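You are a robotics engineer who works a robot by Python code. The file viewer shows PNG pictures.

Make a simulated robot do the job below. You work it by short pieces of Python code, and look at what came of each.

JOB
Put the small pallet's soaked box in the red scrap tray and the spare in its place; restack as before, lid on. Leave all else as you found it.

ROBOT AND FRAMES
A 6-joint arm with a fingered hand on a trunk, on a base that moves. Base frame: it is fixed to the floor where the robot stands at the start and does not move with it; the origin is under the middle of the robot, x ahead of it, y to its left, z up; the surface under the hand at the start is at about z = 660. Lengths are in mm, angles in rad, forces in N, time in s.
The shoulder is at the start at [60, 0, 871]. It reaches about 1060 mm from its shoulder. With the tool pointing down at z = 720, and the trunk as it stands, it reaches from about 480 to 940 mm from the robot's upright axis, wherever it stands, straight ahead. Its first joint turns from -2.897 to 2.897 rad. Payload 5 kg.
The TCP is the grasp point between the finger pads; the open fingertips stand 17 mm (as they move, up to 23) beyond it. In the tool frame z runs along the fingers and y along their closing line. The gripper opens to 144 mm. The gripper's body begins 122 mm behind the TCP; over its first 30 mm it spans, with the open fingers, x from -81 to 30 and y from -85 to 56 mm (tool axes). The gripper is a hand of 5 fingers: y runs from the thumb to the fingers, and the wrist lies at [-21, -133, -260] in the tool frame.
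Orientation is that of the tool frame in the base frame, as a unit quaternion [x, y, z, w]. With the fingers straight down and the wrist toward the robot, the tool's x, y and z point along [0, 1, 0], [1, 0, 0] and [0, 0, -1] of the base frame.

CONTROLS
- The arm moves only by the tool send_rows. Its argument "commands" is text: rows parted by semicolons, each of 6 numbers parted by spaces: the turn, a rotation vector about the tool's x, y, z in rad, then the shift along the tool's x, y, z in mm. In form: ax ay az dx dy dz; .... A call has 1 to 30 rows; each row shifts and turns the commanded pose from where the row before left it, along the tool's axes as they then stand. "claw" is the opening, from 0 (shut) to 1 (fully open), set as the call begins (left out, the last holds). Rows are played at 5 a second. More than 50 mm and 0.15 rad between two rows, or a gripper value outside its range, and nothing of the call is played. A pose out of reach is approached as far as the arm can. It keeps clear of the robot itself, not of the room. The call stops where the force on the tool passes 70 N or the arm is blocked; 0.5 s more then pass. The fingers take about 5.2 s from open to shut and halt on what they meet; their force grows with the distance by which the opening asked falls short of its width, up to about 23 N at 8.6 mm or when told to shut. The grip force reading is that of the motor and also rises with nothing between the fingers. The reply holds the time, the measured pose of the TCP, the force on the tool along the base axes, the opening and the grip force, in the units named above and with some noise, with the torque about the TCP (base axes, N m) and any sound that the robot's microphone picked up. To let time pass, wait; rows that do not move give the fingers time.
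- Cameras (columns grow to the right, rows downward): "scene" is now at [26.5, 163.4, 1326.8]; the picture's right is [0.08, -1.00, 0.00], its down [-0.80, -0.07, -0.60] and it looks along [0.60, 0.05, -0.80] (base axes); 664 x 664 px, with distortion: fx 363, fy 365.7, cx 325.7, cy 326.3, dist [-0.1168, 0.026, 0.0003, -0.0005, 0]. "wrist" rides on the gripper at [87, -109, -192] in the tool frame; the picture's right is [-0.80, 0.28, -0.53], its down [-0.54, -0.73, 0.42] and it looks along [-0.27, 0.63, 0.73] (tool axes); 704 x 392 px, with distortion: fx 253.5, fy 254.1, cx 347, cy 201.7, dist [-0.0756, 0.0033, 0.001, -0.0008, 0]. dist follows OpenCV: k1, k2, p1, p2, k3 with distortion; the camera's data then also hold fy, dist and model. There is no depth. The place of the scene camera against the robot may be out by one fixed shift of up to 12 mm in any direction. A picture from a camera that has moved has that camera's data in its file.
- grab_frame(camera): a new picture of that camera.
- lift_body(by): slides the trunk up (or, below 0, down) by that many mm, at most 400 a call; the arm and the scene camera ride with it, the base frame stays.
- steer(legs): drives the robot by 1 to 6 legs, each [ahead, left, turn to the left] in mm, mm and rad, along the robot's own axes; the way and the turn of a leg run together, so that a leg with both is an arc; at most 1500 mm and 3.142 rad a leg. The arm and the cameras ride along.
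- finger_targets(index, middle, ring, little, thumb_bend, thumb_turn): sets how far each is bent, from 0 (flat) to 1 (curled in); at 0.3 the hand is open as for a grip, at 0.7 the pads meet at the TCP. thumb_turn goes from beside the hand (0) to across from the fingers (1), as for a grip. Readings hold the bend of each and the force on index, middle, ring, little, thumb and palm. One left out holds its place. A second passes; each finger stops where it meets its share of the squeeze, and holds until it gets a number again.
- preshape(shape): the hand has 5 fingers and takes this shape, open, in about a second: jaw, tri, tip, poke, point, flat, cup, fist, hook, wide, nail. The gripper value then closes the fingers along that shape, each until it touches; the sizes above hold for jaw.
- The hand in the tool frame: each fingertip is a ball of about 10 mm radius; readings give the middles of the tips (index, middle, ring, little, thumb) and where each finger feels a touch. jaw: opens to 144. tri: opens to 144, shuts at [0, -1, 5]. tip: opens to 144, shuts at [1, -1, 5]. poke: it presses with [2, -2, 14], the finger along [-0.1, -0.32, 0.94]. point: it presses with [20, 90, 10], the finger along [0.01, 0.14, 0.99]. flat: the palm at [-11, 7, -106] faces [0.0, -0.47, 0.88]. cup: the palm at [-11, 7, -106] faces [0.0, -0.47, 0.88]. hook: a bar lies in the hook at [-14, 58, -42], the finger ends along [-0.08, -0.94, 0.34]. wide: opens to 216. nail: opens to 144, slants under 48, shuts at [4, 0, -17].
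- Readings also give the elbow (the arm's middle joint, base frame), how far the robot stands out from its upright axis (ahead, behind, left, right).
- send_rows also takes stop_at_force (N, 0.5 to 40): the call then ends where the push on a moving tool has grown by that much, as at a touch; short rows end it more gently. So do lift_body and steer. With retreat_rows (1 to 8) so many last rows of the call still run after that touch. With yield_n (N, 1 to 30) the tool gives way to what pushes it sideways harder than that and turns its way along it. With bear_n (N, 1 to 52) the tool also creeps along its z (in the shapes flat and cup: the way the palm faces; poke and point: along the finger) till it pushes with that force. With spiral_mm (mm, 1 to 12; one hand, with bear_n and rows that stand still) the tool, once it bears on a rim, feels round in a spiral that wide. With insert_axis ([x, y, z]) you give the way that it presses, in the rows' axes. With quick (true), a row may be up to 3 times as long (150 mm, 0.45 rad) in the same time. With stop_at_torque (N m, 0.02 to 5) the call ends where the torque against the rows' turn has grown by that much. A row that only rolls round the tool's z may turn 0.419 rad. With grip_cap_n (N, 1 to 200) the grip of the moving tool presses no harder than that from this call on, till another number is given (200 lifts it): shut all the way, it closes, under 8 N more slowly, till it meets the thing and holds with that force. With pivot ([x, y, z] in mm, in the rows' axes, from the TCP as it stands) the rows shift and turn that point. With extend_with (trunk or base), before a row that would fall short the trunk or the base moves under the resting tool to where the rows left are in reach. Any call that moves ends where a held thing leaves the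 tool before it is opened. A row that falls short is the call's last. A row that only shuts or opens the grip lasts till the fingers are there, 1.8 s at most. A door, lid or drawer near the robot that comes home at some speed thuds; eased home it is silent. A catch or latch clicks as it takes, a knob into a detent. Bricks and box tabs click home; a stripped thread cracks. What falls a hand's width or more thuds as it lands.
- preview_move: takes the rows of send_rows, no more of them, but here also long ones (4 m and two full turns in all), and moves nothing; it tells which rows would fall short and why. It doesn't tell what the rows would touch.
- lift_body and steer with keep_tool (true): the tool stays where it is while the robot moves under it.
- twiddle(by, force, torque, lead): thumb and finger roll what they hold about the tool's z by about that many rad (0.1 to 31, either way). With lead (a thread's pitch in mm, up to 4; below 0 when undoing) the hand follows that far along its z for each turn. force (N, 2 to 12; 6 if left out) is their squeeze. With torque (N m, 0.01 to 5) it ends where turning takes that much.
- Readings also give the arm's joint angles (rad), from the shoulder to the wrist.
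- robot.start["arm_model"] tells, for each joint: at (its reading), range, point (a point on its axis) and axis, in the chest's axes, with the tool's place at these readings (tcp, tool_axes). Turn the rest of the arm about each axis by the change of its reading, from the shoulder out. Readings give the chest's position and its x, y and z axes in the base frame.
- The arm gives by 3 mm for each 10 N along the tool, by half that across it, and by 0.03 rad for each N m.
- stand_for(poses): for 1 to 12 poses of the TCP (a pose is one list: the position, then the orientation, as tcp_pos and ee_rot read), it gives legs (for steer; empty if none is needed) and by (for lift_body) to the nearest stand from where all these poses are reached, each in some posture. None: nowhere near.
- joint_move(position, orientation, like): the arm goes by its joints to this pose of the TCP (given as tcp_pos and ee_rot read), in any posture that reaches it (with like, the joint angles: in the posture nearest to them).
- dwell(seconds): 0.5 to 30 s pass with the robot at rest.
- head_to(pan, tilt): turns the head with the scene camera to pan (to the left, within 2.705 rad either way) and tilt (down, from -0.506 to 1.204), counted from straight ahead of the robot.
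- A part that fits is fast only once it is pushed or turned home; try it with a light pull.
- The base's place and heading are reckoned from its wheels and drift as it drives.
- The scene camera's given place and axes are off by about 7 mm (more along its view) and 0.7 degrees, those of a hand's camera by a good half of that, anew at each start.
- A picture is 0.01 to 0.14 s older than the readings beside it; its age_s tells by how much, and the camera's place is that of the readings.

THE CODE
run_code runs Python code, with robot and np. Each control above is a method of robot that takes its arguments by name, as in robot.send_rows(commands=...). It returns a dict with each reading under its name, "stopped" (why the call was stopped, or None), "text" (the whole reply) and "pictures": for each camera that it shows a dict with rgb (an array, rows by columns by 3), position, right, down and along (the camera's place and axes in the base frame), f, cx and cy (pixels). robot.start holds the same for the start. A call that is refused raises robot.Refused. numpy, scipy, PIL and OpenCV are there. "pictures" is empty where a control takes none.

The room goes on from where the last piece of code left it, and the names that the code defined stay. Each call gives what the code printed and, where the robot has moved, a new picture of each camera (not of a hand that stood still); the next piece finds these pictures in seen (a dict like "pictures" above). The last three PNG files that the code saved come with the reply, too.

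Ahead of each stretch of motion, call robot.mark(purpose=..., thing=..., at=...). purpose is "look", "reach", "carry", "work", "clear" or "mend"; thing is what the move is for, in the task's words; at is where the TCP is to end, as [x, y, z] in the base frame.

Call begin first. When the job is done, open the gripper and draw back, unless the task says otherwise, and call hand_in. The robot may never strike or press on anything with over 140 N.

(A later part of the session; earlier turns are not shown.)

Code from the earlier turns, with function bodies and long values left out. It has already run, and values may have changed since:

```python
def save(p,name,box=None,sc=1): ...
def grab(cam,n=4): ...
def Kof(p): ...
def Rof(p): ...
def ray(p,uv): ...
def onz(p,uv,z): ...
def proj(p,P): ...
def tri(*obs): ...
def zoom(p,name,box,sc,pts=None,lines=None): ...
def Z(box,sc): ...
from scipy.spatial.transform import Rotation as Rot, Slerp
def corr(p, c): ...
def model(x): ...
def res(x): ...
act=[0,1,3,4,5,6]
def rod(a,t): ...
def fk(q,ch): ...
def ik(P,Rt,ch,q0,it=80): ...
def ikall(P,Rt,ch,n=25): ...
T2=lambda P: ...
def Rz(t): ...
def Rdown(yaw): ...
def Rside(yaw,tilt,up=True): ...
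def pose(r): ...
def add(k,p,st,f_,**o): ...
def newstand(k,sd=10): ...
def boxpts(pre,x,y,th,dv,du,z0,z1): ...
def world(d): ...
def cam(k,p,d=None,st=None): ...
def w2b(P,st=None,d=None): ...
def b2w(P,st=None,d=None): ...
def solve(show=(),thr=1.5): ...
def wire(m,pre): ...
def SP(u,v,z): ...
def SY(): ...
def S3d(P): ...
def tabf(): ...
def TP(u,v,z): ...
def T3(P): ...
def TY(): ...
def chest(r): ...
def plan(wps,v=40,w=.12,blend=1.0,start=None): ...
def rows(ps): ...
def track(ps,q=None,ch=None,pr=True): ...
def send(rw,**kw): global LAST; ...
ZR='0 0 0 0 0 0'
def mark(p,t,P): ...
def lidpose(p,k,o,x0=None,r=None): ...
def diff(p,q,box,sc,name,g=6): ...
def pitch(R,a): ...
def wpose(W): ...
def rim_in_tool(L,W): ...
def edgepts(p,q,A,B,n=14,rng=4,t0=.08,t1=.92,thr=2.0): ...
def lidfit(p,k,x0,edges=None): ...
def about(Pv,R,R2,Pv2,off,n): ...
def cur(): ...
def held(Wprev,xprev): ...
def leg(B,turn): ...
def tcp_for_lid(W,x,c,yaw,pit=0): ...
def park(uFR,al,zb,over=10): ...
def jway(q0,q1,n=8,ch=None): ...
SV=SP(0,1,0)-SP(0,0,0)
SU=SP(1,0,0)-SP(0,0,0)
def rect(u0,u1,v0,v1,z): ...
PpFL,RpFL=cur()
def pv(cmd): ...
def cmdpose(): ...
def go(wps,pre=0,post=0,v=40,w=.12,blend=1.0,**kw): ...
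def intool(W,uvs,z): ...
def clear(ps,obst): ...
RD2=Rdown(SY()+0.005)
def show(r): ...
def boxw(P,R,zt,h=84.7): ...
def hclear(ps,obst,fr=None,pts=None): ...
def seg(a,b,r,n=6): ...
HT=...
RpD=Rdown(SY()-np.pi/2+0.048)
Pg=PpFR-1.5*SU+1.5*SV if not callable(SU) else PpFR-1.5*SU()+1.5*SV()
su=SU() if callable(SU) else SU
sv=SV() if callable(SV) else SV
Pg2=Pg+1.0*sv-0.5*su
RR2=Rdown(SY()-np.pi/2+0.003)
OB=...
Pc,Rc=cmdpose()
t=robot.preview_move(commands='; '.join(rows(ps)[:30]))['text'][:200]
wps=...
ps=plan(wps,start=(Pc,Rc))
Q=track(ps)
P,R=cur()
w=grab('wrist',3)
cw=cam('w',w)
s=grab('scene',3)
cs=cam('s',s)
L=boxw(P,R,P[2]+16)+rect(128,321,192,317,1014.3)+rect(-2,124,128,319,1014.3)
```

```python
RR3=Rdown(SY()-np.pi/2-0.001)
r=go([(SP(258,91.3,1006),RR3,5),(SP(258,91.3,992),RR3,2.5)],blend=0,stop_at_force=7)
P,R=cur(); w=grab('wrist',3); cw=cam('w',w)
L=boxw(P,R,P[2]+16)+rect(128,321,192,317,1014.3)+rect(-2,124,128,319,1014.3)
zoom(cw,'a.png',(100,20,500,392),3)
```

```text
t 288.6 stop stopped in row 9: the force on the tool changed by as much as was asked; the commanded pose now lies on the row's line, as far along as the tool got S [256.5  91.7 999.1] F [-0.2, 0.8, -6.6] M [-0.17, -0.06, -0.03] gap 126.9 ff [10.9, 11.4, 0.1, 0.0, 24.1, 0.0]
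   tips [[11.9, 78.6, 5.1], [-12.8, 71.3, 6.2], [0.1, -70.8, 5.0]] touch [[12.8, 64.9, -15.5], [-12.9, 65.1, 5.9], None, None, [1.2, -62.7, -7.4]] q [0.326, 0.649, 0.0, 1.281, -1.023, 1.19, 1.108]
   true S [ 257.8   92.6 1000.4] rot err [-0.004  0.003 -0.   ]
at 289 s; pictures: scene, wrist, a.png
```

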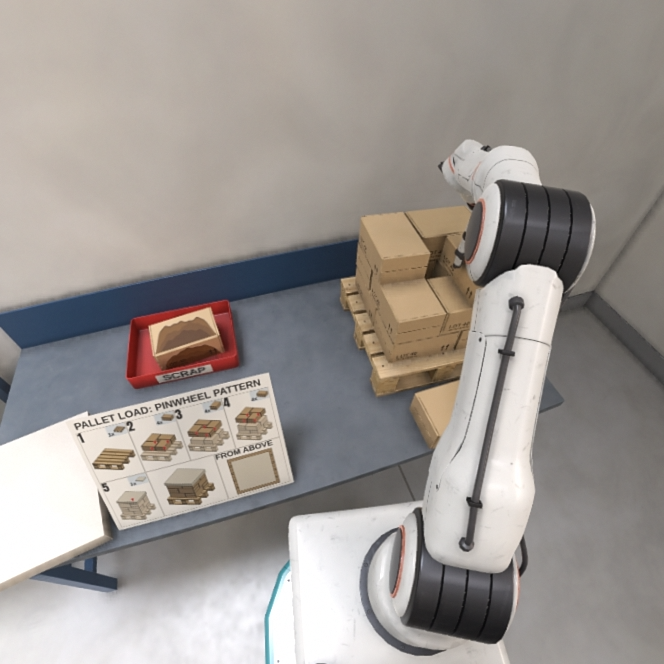

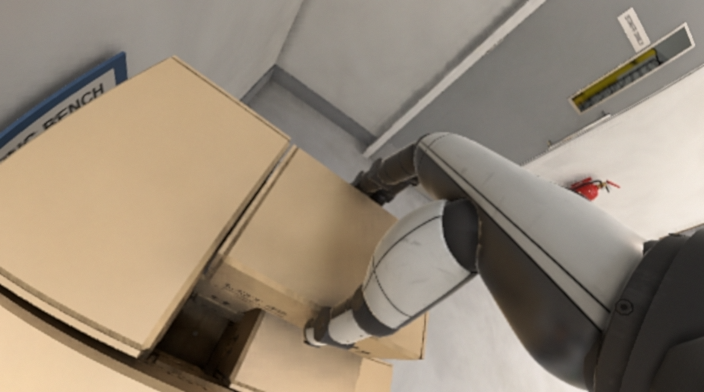

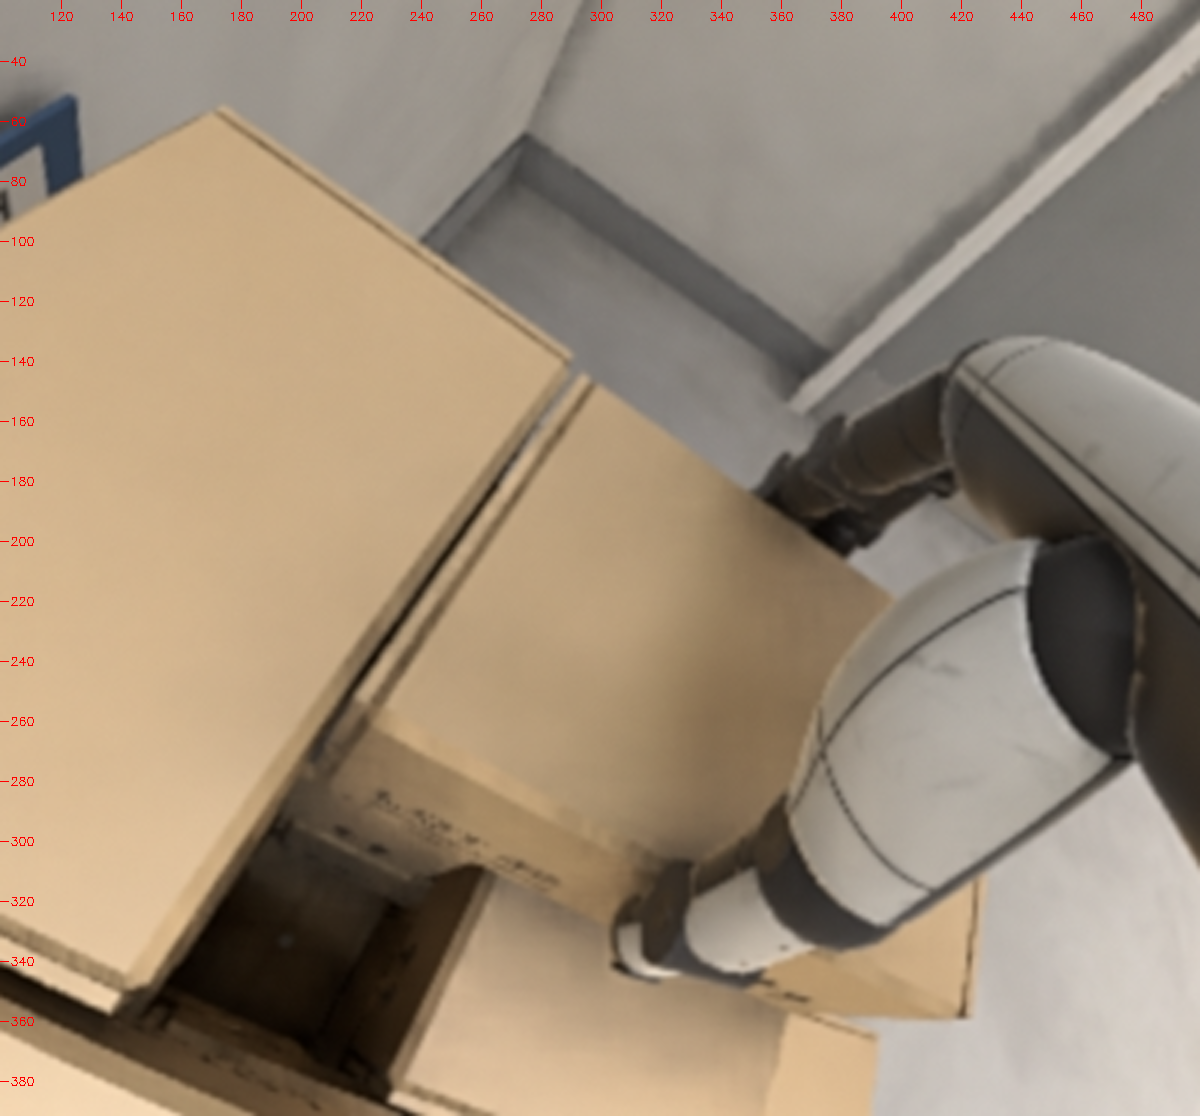

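```python
mark('clear','top front-right box',SP(258,90,1050))
r=send(['0 0 0 0 0 0.7']+[ZR]*3,claw=1.0)
RL=Rdown(np.arctan2(RpFL[1,1],RpFL[0,1])); print(Rot.from_matrix(RL@RpFL.T).as_rotvec(), np.arctan2(RpFL[1,1],RpFL[0,1])-SY())
PL=PpFL+1.0*su-1.5*sv; PL[2]=728.2
OB=[([-3,-4,758],[322,320,930]),([-2,128,930],[124,320,1015]),([128,192,930],[322,318,1015]),([194,-4,930],[323,190,1015]),([-40,-42,660],[360,360,758])]
Pc,Rc=cmdpose()
for wps in [[(SP(258,91,1052),RR3,14),(SP(235,40,1068),Rdown(SY()-1.0),30),(SP(165,-70,1062),Rdown(SY()-0.1),30),(PL+[0,0,260],RL,35),(PL+[0,0,45],RL,35)],
  [(SP(258,91,1052),RR3,14),(SP(235,60,1068),Rdown(SY()-1.1),30),(SP(175,-40,1066),Rdown(SY()-0.05),30),(SP(145,-140,1020),RL,35),(PL+[0,0,45],RL,35)]]:
    ps=plan(wps,start=(Pc,Rc),w=.13); Q=track(ps); hclear(ps[5:],OB,pts=HT)
print(Q[:,act].round(2))
track([(PL,RL)]*2,q=Q[-1])
```

```text
t 291.6 stop None S [257.4  91.6 998.3] F [-0.7, 0.8, -0.1] M [-0.01, -0.01, 0.0] gap 134.4 ff [0.2, 0.0, 0.1, 0.0, 0.0, 0.1]
   tips [[12.6, 82.0, 4.3], [-11.8, 81.8, 6.1], [0.4, -83.7, 1.7]] touch None q [0.33, 0.651, 0.0, 1.283, -1.016, 1.189, 1.107]
[0.003 0.006 0.   ] 0.062266234205594656
27 rows; err 0.0001 max step 0.31 min [ 0.33  0.02  1.23 -1.02  0.6  -2.63] max [0.85 0.65 2.27 1.38 1.27 1.11] end [ 0.85  0.51  2.24  1.38  0.63 -2.63]
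hand clearances [(44.8, 17), (66.3, 0), (84.0, 0), (17.8, 12), (12.3, 22)]
28 rows; err 0.0001 max step 0.3 min [ 0.33  0.02  1.23 -1.02  0.62 -2.63] max [0.85 0.65 2.26 1.38 1.27 1.11] end [ 0.85  0.51  2.24  1.38  0.63 -2.63]
hand clearances [(38.4, 18), (66.0, 0), (83.2, 0), (21.3, 13), (12.3, 23)]
[[ 0.33  0.65  1.28 -1.02  1.19  1.11]
 [ 0.33  0.65  1.28 -1.02  1.2   1.1 ]
 [ 0.33  0.64  1.27 -1.02  1.21  1.08]
 [ 0.33  0.63  1.25 -1.01  1.24  1.05]
 [ 0.33  0.62  1.23 -1.01  1.27  1.02]
 [ 0.33  0.58  1.26 -0.99  1.24  0.98]
 [ 0.35  0.52  1.34 -0.94  1.14  0.92]
 [ 0.36  0.45  1.43 -0.87  1.02  0.83]
 [ 0.39  0.39  1.51 -0.78  0.91  0.71]
 [ 0.41  0.34  1.58 -0.67  0.8   0.56]
 [ 0.45  0.29  1.65 -0.53  0.71  0.37]
 [ 0.48  0.25  1.71 -0.36  0.65  0.13]
 [ 0.52  0.21  1.75 -0.16  0.62 -0.16]
 [ 0.55  0.18  1.79  0.03  0.63 -0.46]
 [ 0.59  0.16  1.81  0.19  0.67 -0.75]
 [ 0.63  0.15  1.83  0.31  0.74 -1.02]
 [ 0.66  0.14  1.84  0.38  0.83 -1.24]
 [ 0.7   0.12  1.89  0.43  0.89 -1.41]
 [ 0.74  0.08  1.97  0.47  0.91 -1.54]
 [ 0.78  0.03  2.05  0.51  0.92 -1.66]
 [ 0.82  0.02  2.13  0.56  0.92 -1.76]
 [ 0.83  0.05  2.17  0.63  0.87 -1.85]
 [ 0.83  0.11  2.21  0.73  0.8  -1.94]
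 [ 0.84  0.18  2.23  0.85  0.74 -2.05]
 [ 0.84  0.25  2.25  0.97  0.7  -2.18]
 [ 0.84  0.33  2.26  1.11  0.66 -2.32]
 [ 0.84  0.42  2.25  1.24  0.64 -2.47]
 [ 0.84  0.49  2.25  1.34  0.63 -2.59]
 [ 0.85  0.51  2.24  1.38  0.63 -2.63]]
1 rows; err 0.0001 max step 0.0 min [ 0.85  0.64  2.21  1.53  0.64 -2.81] max [ 0.85  0.64  2.21  1.53  0.64 -2.81] end [ 0.85  0.64  2.21  1.53  0.64 -2.81]
at 293 s; pictures: scene, wrist
```

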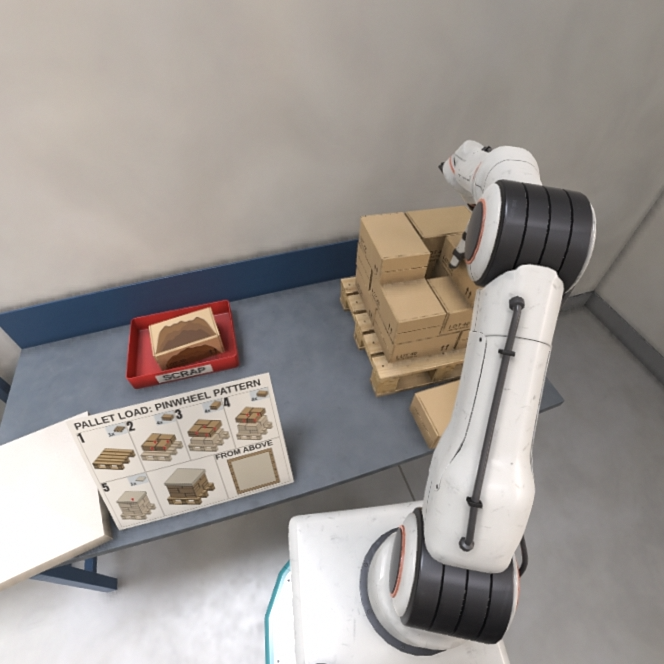

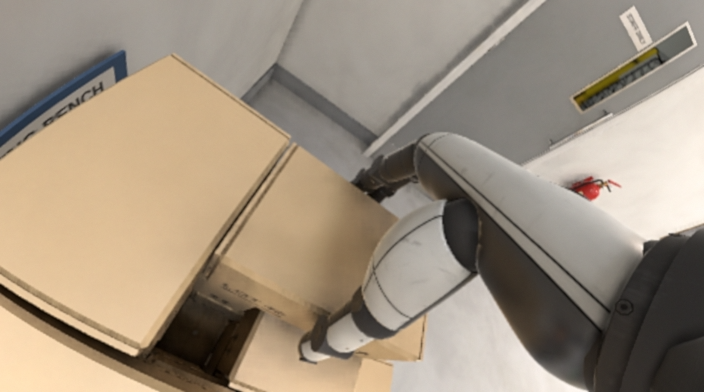

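```python
print([S3d(onz(cs,Z((300,350,520,490),5)(*p),758)).round(0) for p in [(405,140)]], S3d(onz(cs,Z((340,195,540,400),5)(845,772),758)).round(0))
mark('reach','top front-left box',PL)
wps=[(SP(258,91,1052),RR3,14),(SP(235,60,1068),Rdown(SY()-1.1),30),(SP(175,-45,1068),Rdown(SY()-0.05),30),(SP(145,-148,1020),RL,35),(PL+[0,0,50],RL,35)]
ps=plan(wps,start=cmdpose(),w=.13); Q=track(ps); hclear(ps[5:],OB,pts=HT)
r=go(wps,w=.13)
w=grab('wrist',3); cw=cam('w',w)
zoom(cw,'a.png',(160,60,520,392),3,lines=boxw(PL,RL,744.7))
```

```text
[array([-36., -38., 758.])] [357. -36. 758.]
28 rows; err 0.0001 max step 0.31 min [ 0.33  0.01  1.23 -1.02  0.62 -2.61] max [0.85 0.65 2.26 1.36 1.27 1.11] end [ 0.85  0.5   2.25  1.36  0.63 -2.61]
hand clearances [(42.9, 18), (66.0, 0), (83.2, 0), (21.6, 13), (16.7, 23)]
t 302.6 stop None S [ 140.4 -152.4  777. ] F [-0.3, -0.1, -0.4] M [0.01, 0.0, -0.02] gap 134.4 ff [0.0, 0.0, 0.1, 0.0, 0.0, 0.0]
   tips [[11.6, 81.6, 4.3], [-11.8, 81.8, 6.1], [0.4, -83.7, 1.7]] touch None q [0.85, 0.501, 0.0, 2.244, 1.353, 0.635, -2.609]
   true S [ 140.8 -151.4  777. ] rot err [0.001 0.002 0.003]
at 304 s; pictures: scene, wrist, a.png
```

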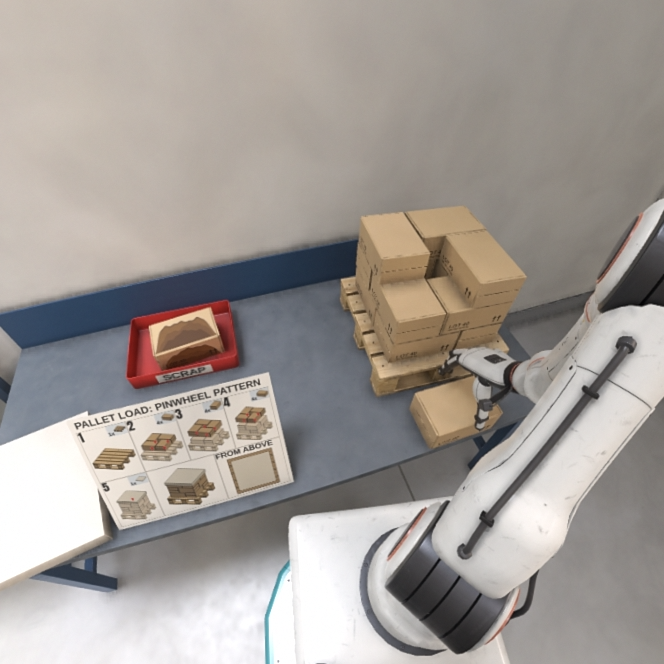

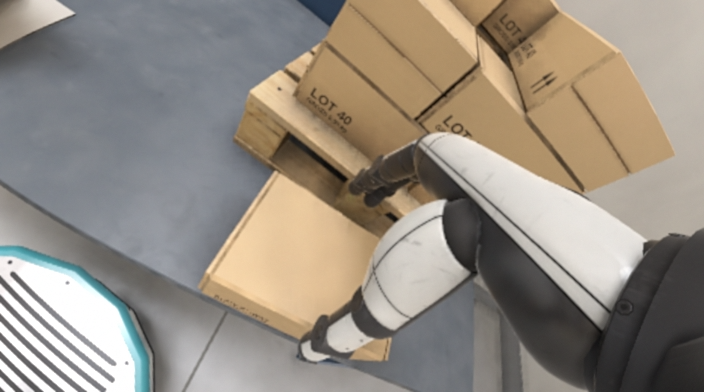

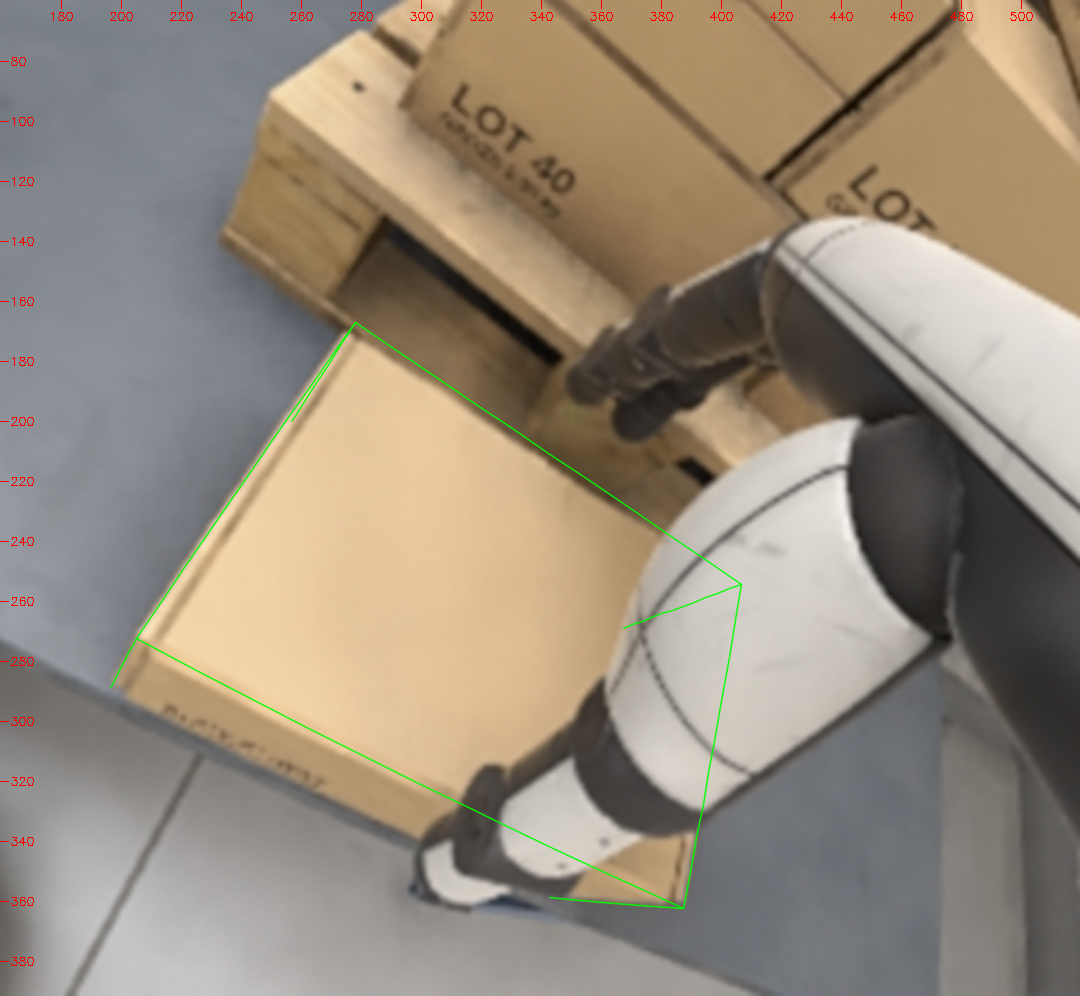

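```python
r=go([(PL+[0,0,14],RL,5),(PL,RL,4)],blend=0,stop_at_force=5)
if abs(cur()[0][2]-728.5)<3.5:
    r=send([ZR]*7,claw=0)
P,R=cur(); print(S3d(P))
w=grab('wrist',3); cw=cam('w',w); wFLg=w; s=grab('scene',4); cs=cam('s',s)
zoom(cw,'a.png',(160,60,520,392),3,lines=boxw(P,R,744.7))
zoom(cs,'c.png',(340,190,540,400),5,lines=rect(195,322,-3,188,1014.3)+rect(-2,124,128,319,1014.3))
Pc,Rc=cmdpose()
wps=[(Pc+[0,0,22],RL,11),(SP(125,-150,960),RL,32),(SP(95,-115,1034),RD2,30),(SP(88,-20,1032),RD2,28),(SP(90,20,1016),RD2,14)]
ps=plan(wps,start=(Pc,Rc)); Q=track(ps); c=clear(ps,OB); print(robot.preview_move(commands='; '.join(rows(ps)[:30]))['text'][:100])
```

```text
t 310.1 stop None S [ 141.2 -150.9  728.3] F [0.2, 0.3, -0.4] M [-0.01, -0.01, -0.05] gap 134.4 ff [0.1, 0.1, 0.0, 0.1, 0.0, 0.0]
   tips [[11.6, 81.6, 4.3], [-11.8, 81.8, 6.1], [0.4, -83.7, 1.7]] touch None q [0.846, 0.642, 0.0, 2.203, 1.515, 0.639, -2.798]
   true S [ 141.3 -150.3  730.1] rot err [0.002 0.    0.004]
t 313.6 stop None S [ 141.  -152.1  729.3] F [-5.3, -1.2, 1.3] M [0.07, -0.1, -0.05] gap 126.1 ff [11.5, 9.7, 0.1, 0.0, 26.8, 0.0]
   tips [[12.7, 71.0, 6.9], [-11.5, 70.3, 6.0], [-0.1, -73.5, 3.3]] touch [[12.4, 61.8, -15.8], [-11.1, 61.6, 6.0], None, None, [1.2, -64.9, -13.1]] q [0.852, 0.641, 0.0, 2.206, 1.518, 0.644, -2.808]
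[ 140.827 -151.031  730.283]
21 rows; err 0.0001 max step 0.13 min [ 0.47 -0.07  1.91  0.49  0.63 -2.81] max [ 0.85  0.64  2.28  1.53  0.82 -1.26] end [ 0.47  0.19  1.91  0.49  0.68 -1.26]
clearances [np.float64(18.0), np.float64(24.2), np.float64(83.1), np.float64(7.0), np.float64(13.6)]
every row is in reach
fingertips at the last pose, as now bent (base frame): [[617.0, 282.0, 1009.0]
at 314 s; pictures: scene, wrist, a.png, c.png
```

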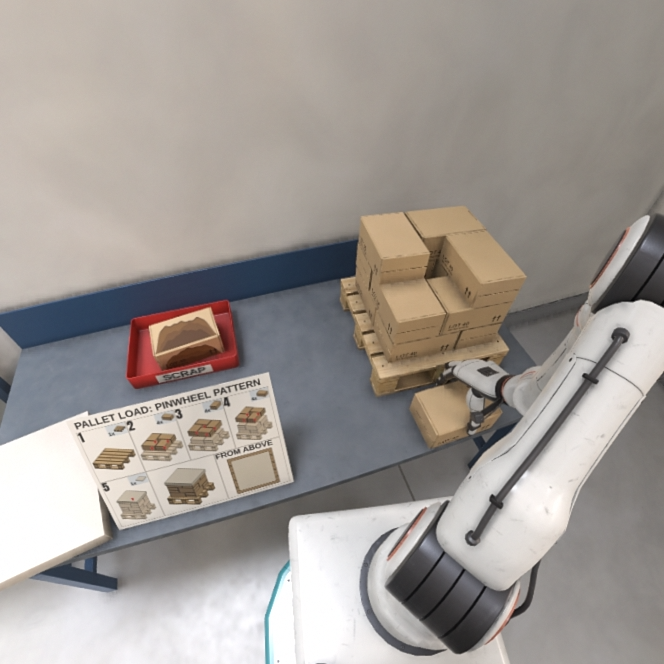

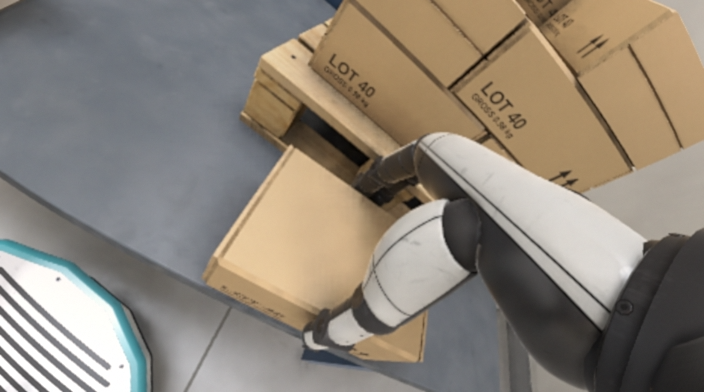

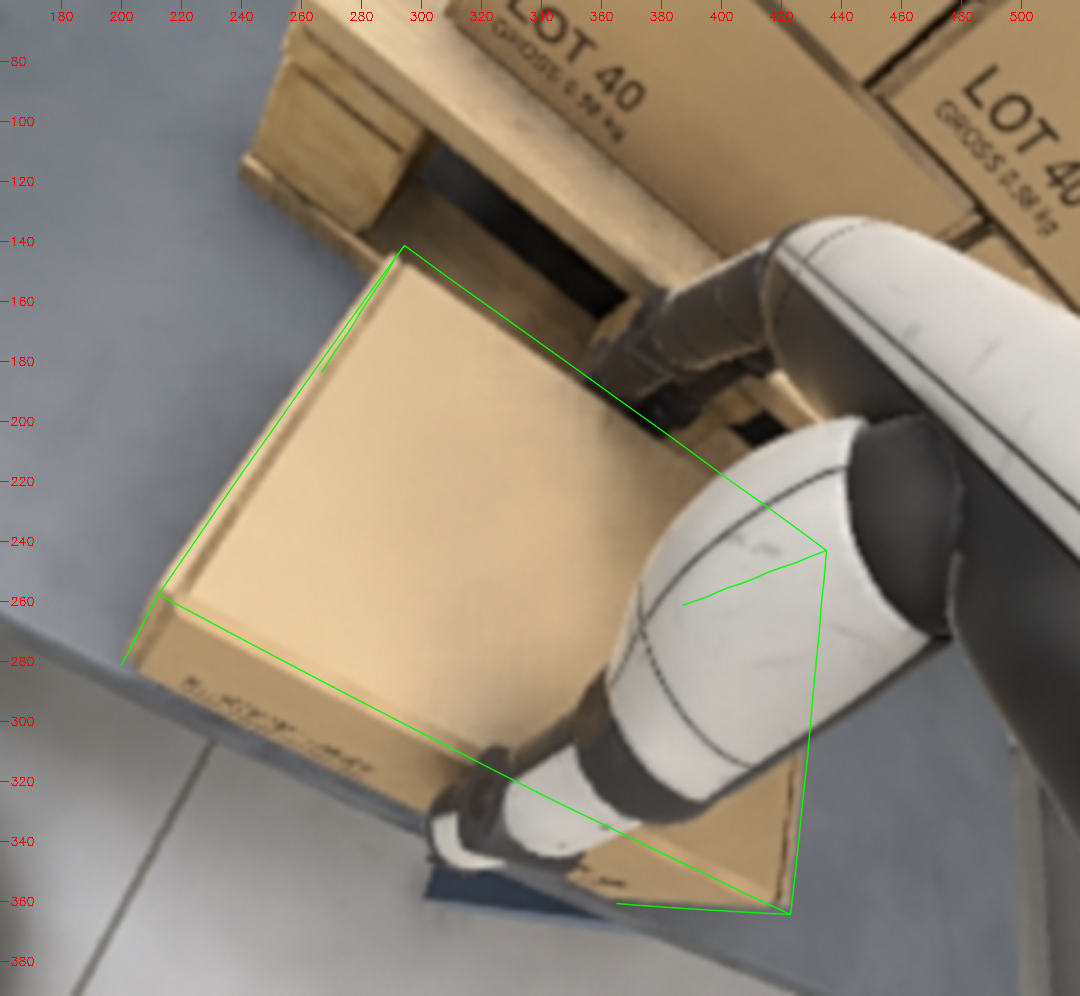

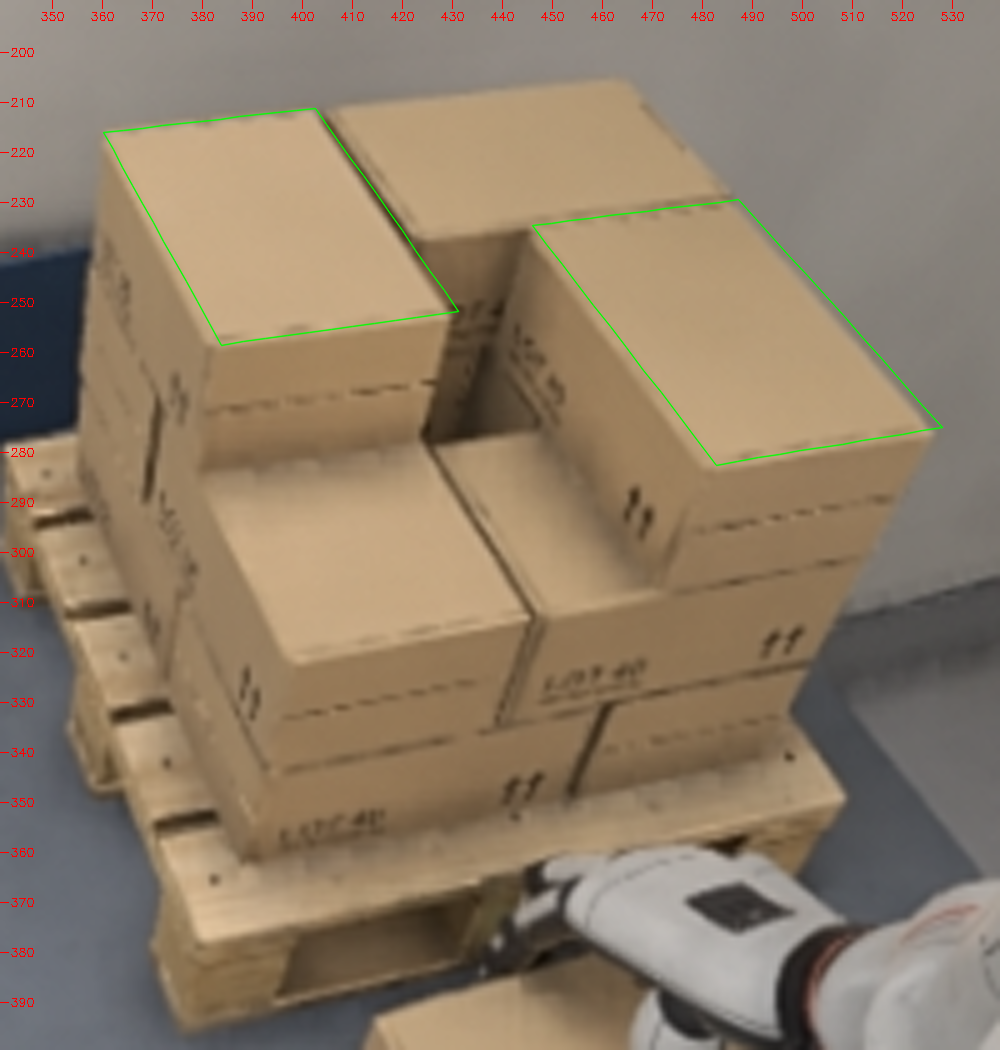

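```python
mark('carry','top front-left box',SP(94,22,999))
wps=[(Pc+[0,0,22],RL,10),(SP(125,-150,960),RL,28),(SP(92,-115,1034),RD2,28),(SP(85,-20,1032),RD2,26),(SP(89,18,1016),RD2,14)]
ps=plan(wps,start=(Pc,Rc)); Q=track(ps); c=clear(ps,OB)
r=go(wps)
P,R=cur(); w=grab('wrist',3); cw=cam('w',w); s=grab('scene',3); cs=cam('s',s)
L=boxw(P,R,P[2]+15)+rect(195,322,-3,188,1014.3)+rect(-2,124,128,319,1014.3)
zoom(cw,'a.png',(140,0,560,392),3,lines=L); zoom(cw,'b.png',(140,0,560,392),3); zoom(cs,'c.png',(340,170,560,400),5,lines=L)
```

```text
22 rows; err 0.0001 max step 0.12 min [ 0.47 -0.08  1.92  0.49  0.63 -2.81] max [ 0.85  0.64  2.28  1.53  0.82 -1.26] end [ 0.47  0.19  1.92  0.49  0.68 -1.26]
clearances [np.float64(18.0), np.float64(25.2), np.float64(85.3), np.float64(9.0), np.float64(13.6)]
t 318.5 stop None S [  90.1   19.7 1017.4] F [0.1, -0.6, -10.4] M [0.02, 0.02, -0.02] gap 126.3 ff [11.2, 11.7, 0.0, 0.0, 23.8, 0.0]
   tips [[11.4, 71.4, 5.7], [-11.5, 70.3, 6.0], [0.7, -74.3, 5.2]] touch [[12.7, 62.5, -15.2], [-12.0, 62.7, 5.4], None, None, [1.5, -65.0, -11.6]] q [0.476, 0.183, 0.0, 1.916, 0.485, 0.688, -1.262]
   true S [  89.4   20.8 1018. ] rot err [-0.001  0.001  0.001]
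at 318 s; pictures: scene, wrist, a.png, b.png, c.png
```

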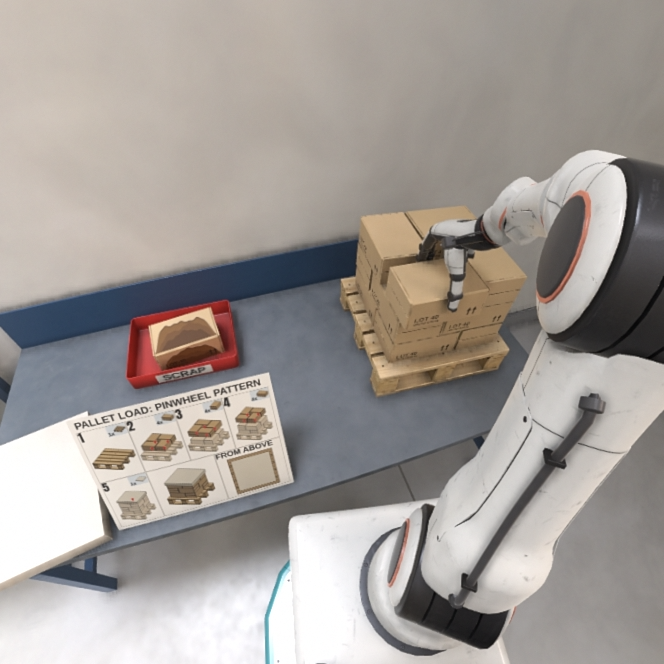

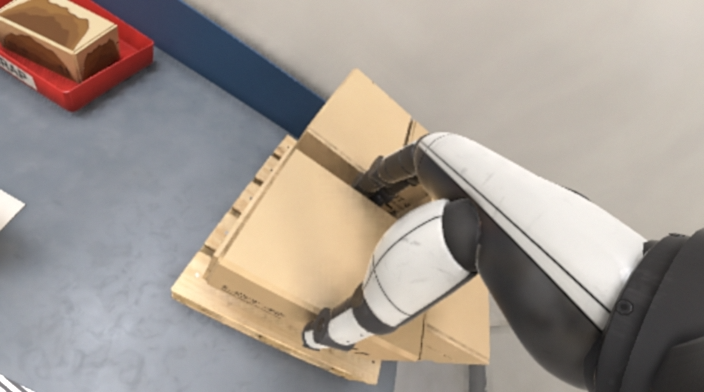

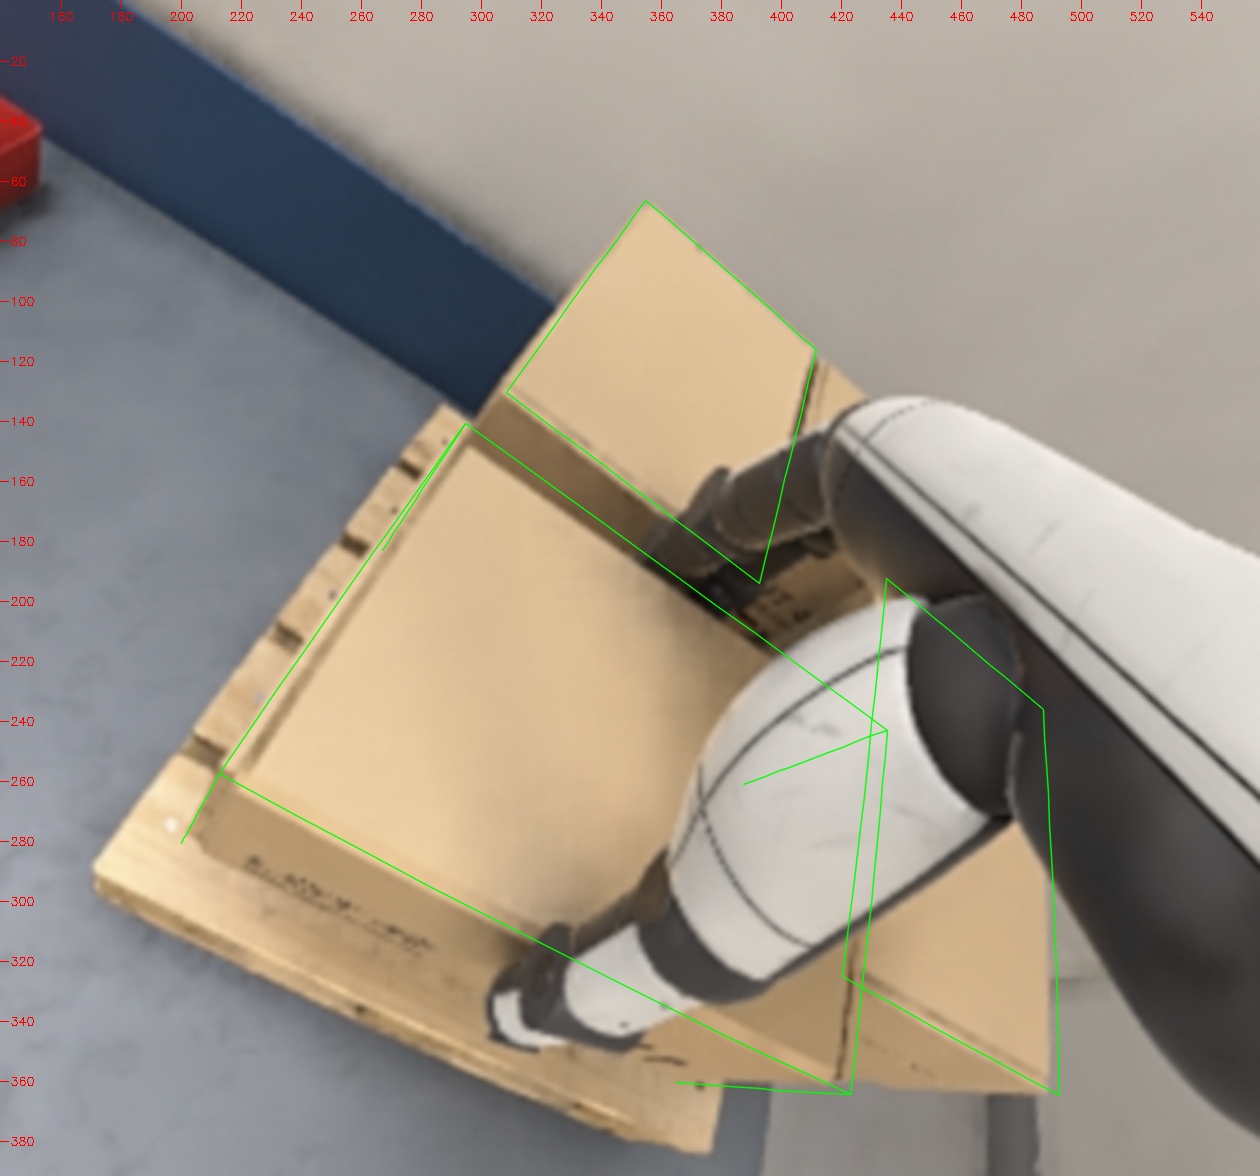

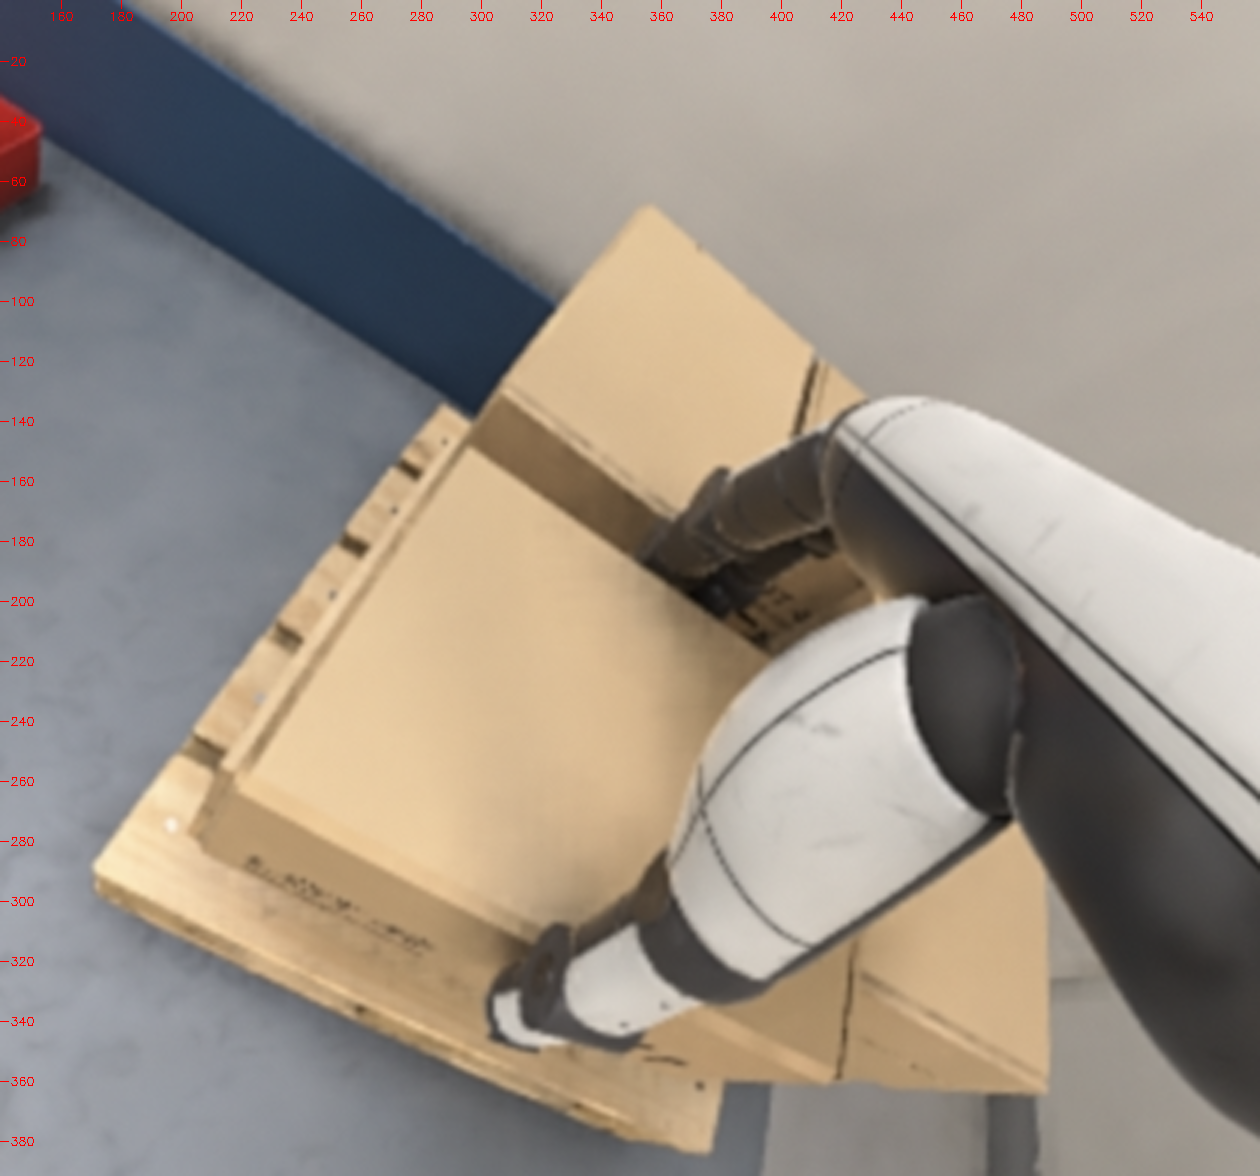

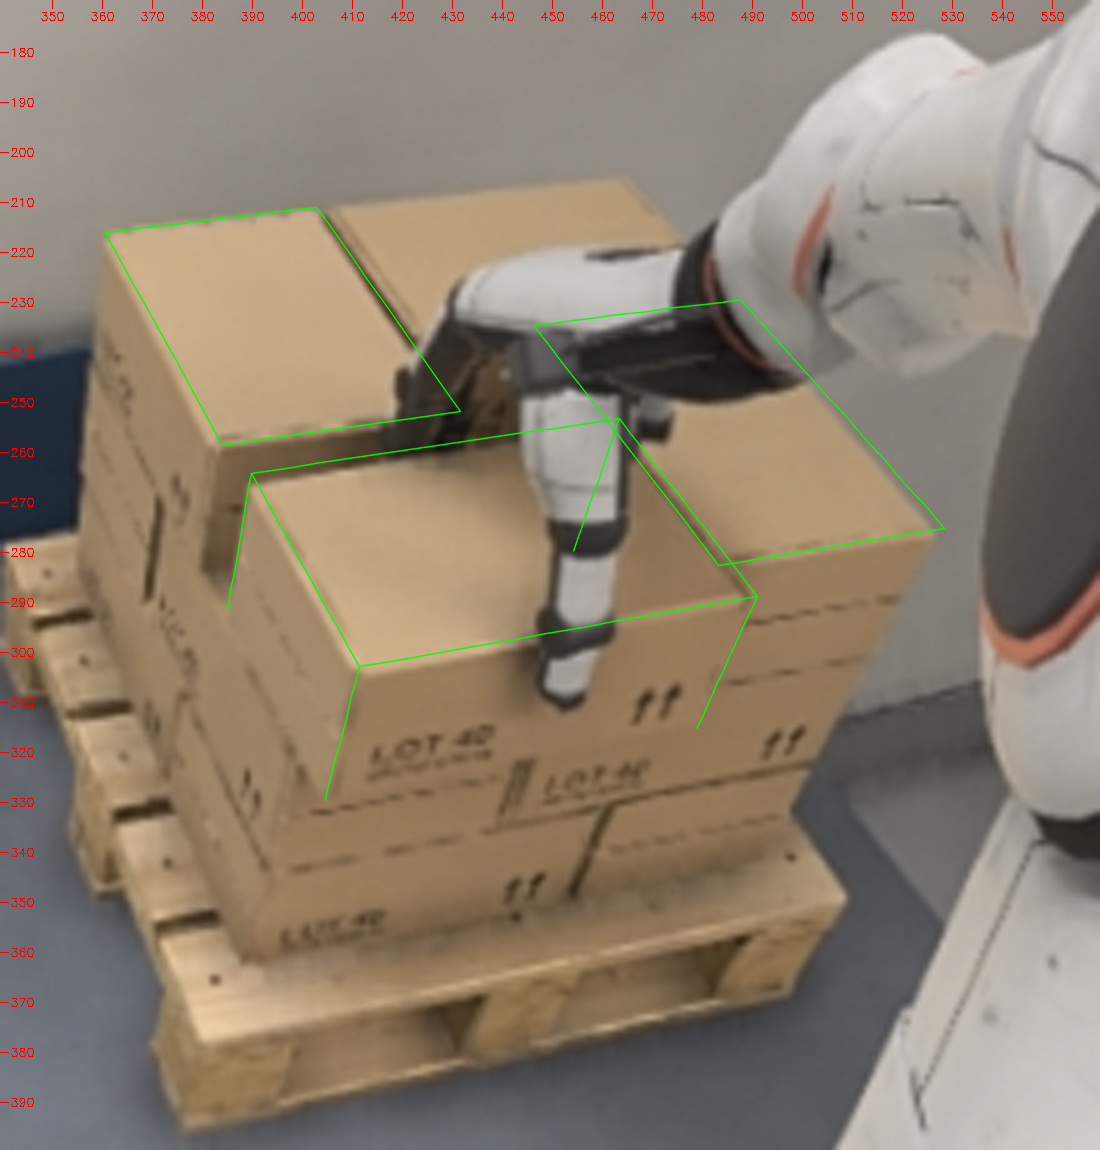

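```python
r=go([(SP(93.6,20.8,1006),RD2,5),(SP(93.6,20.8,992),RD2,2.5)],blend=0,stop_at_force=7)
P,R=cur()
if r['stopped'] and 996<P[2]<1003.5:
    mark('reach','top front-left box',SP(157,22,1000))
    r=send(['0 0 0 0 0 0.7']+[ZR]*3,claw=1.0)
P,R=cur(); print(S3d(P)); w=grab('wrist',3); cw=cam('w',w); s=grab('scene',3); cs=cam('s',s)
L=rect(-2,189,-42,85,1014.3)+rect(195,322,-3,188,1014.3)+rect(-2,124,128,319,1014.3)
zoom(cw,'a.png',(140,0,560,392),3,lines=L); zoom(cw,'b.png',(140,0,560,392),3); zoom(cs,'c.png',(340,170,560,400),5)
```

```text
t 320.6 stop stopped in row 8: the force on the tool changed by as much as was asked; the commanded pose now lies on the row's line, as far along as the tool got S [  93.6   21.8 1000. ] F [-0.8, -0.4, -8.1] M [-0.02, -0.08, 0.02] gap 126.3 ff [11.0, 10.8, 0.0, 0.1, 23.5, 0.0]
   tips [[11.4, 71.4, 5.7], [-11.5, 70.3, 6.0], [0.7, -73.7, 5.2]] touch [[13.3, 62.4, -15.0], [-12.1, 63.3, 5.8], None, None, [1.1, -63.0, -12.5]] q [0.483, 0.213, 0.0, 1.927, 0.552, 0.651, -1.318]
   true S [ 93.1  23.4 999.1] rot err [-0.002 -0.006  0.001]
t 323.3 stop None S [ 93.7  21.6 999.7] F [1.2, -0.5, 2.8] M [-0.01, 0.01, 0.01] gap 138.7 ff [6.0, 0.5, 0.0, 0.0, 4.4, 0.0]
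   tips [[11.6, 81.2, 6.3], [-12.0, 82.4, 6.1], [0.4, -85.4, 1.7]] touch [[13.3, 62.1, -14.8], [-12.7, 103.3, -16.4], None, None, [1.7, -66.9, -14.9]] q [0.482, 0.22, 0.0, 1.916, 0.529, 0.66, -1.3]
[ 92.521  23.565 999.354]
at 323 s; pictures: scene, wrist, a.png, b.png, c.png
```

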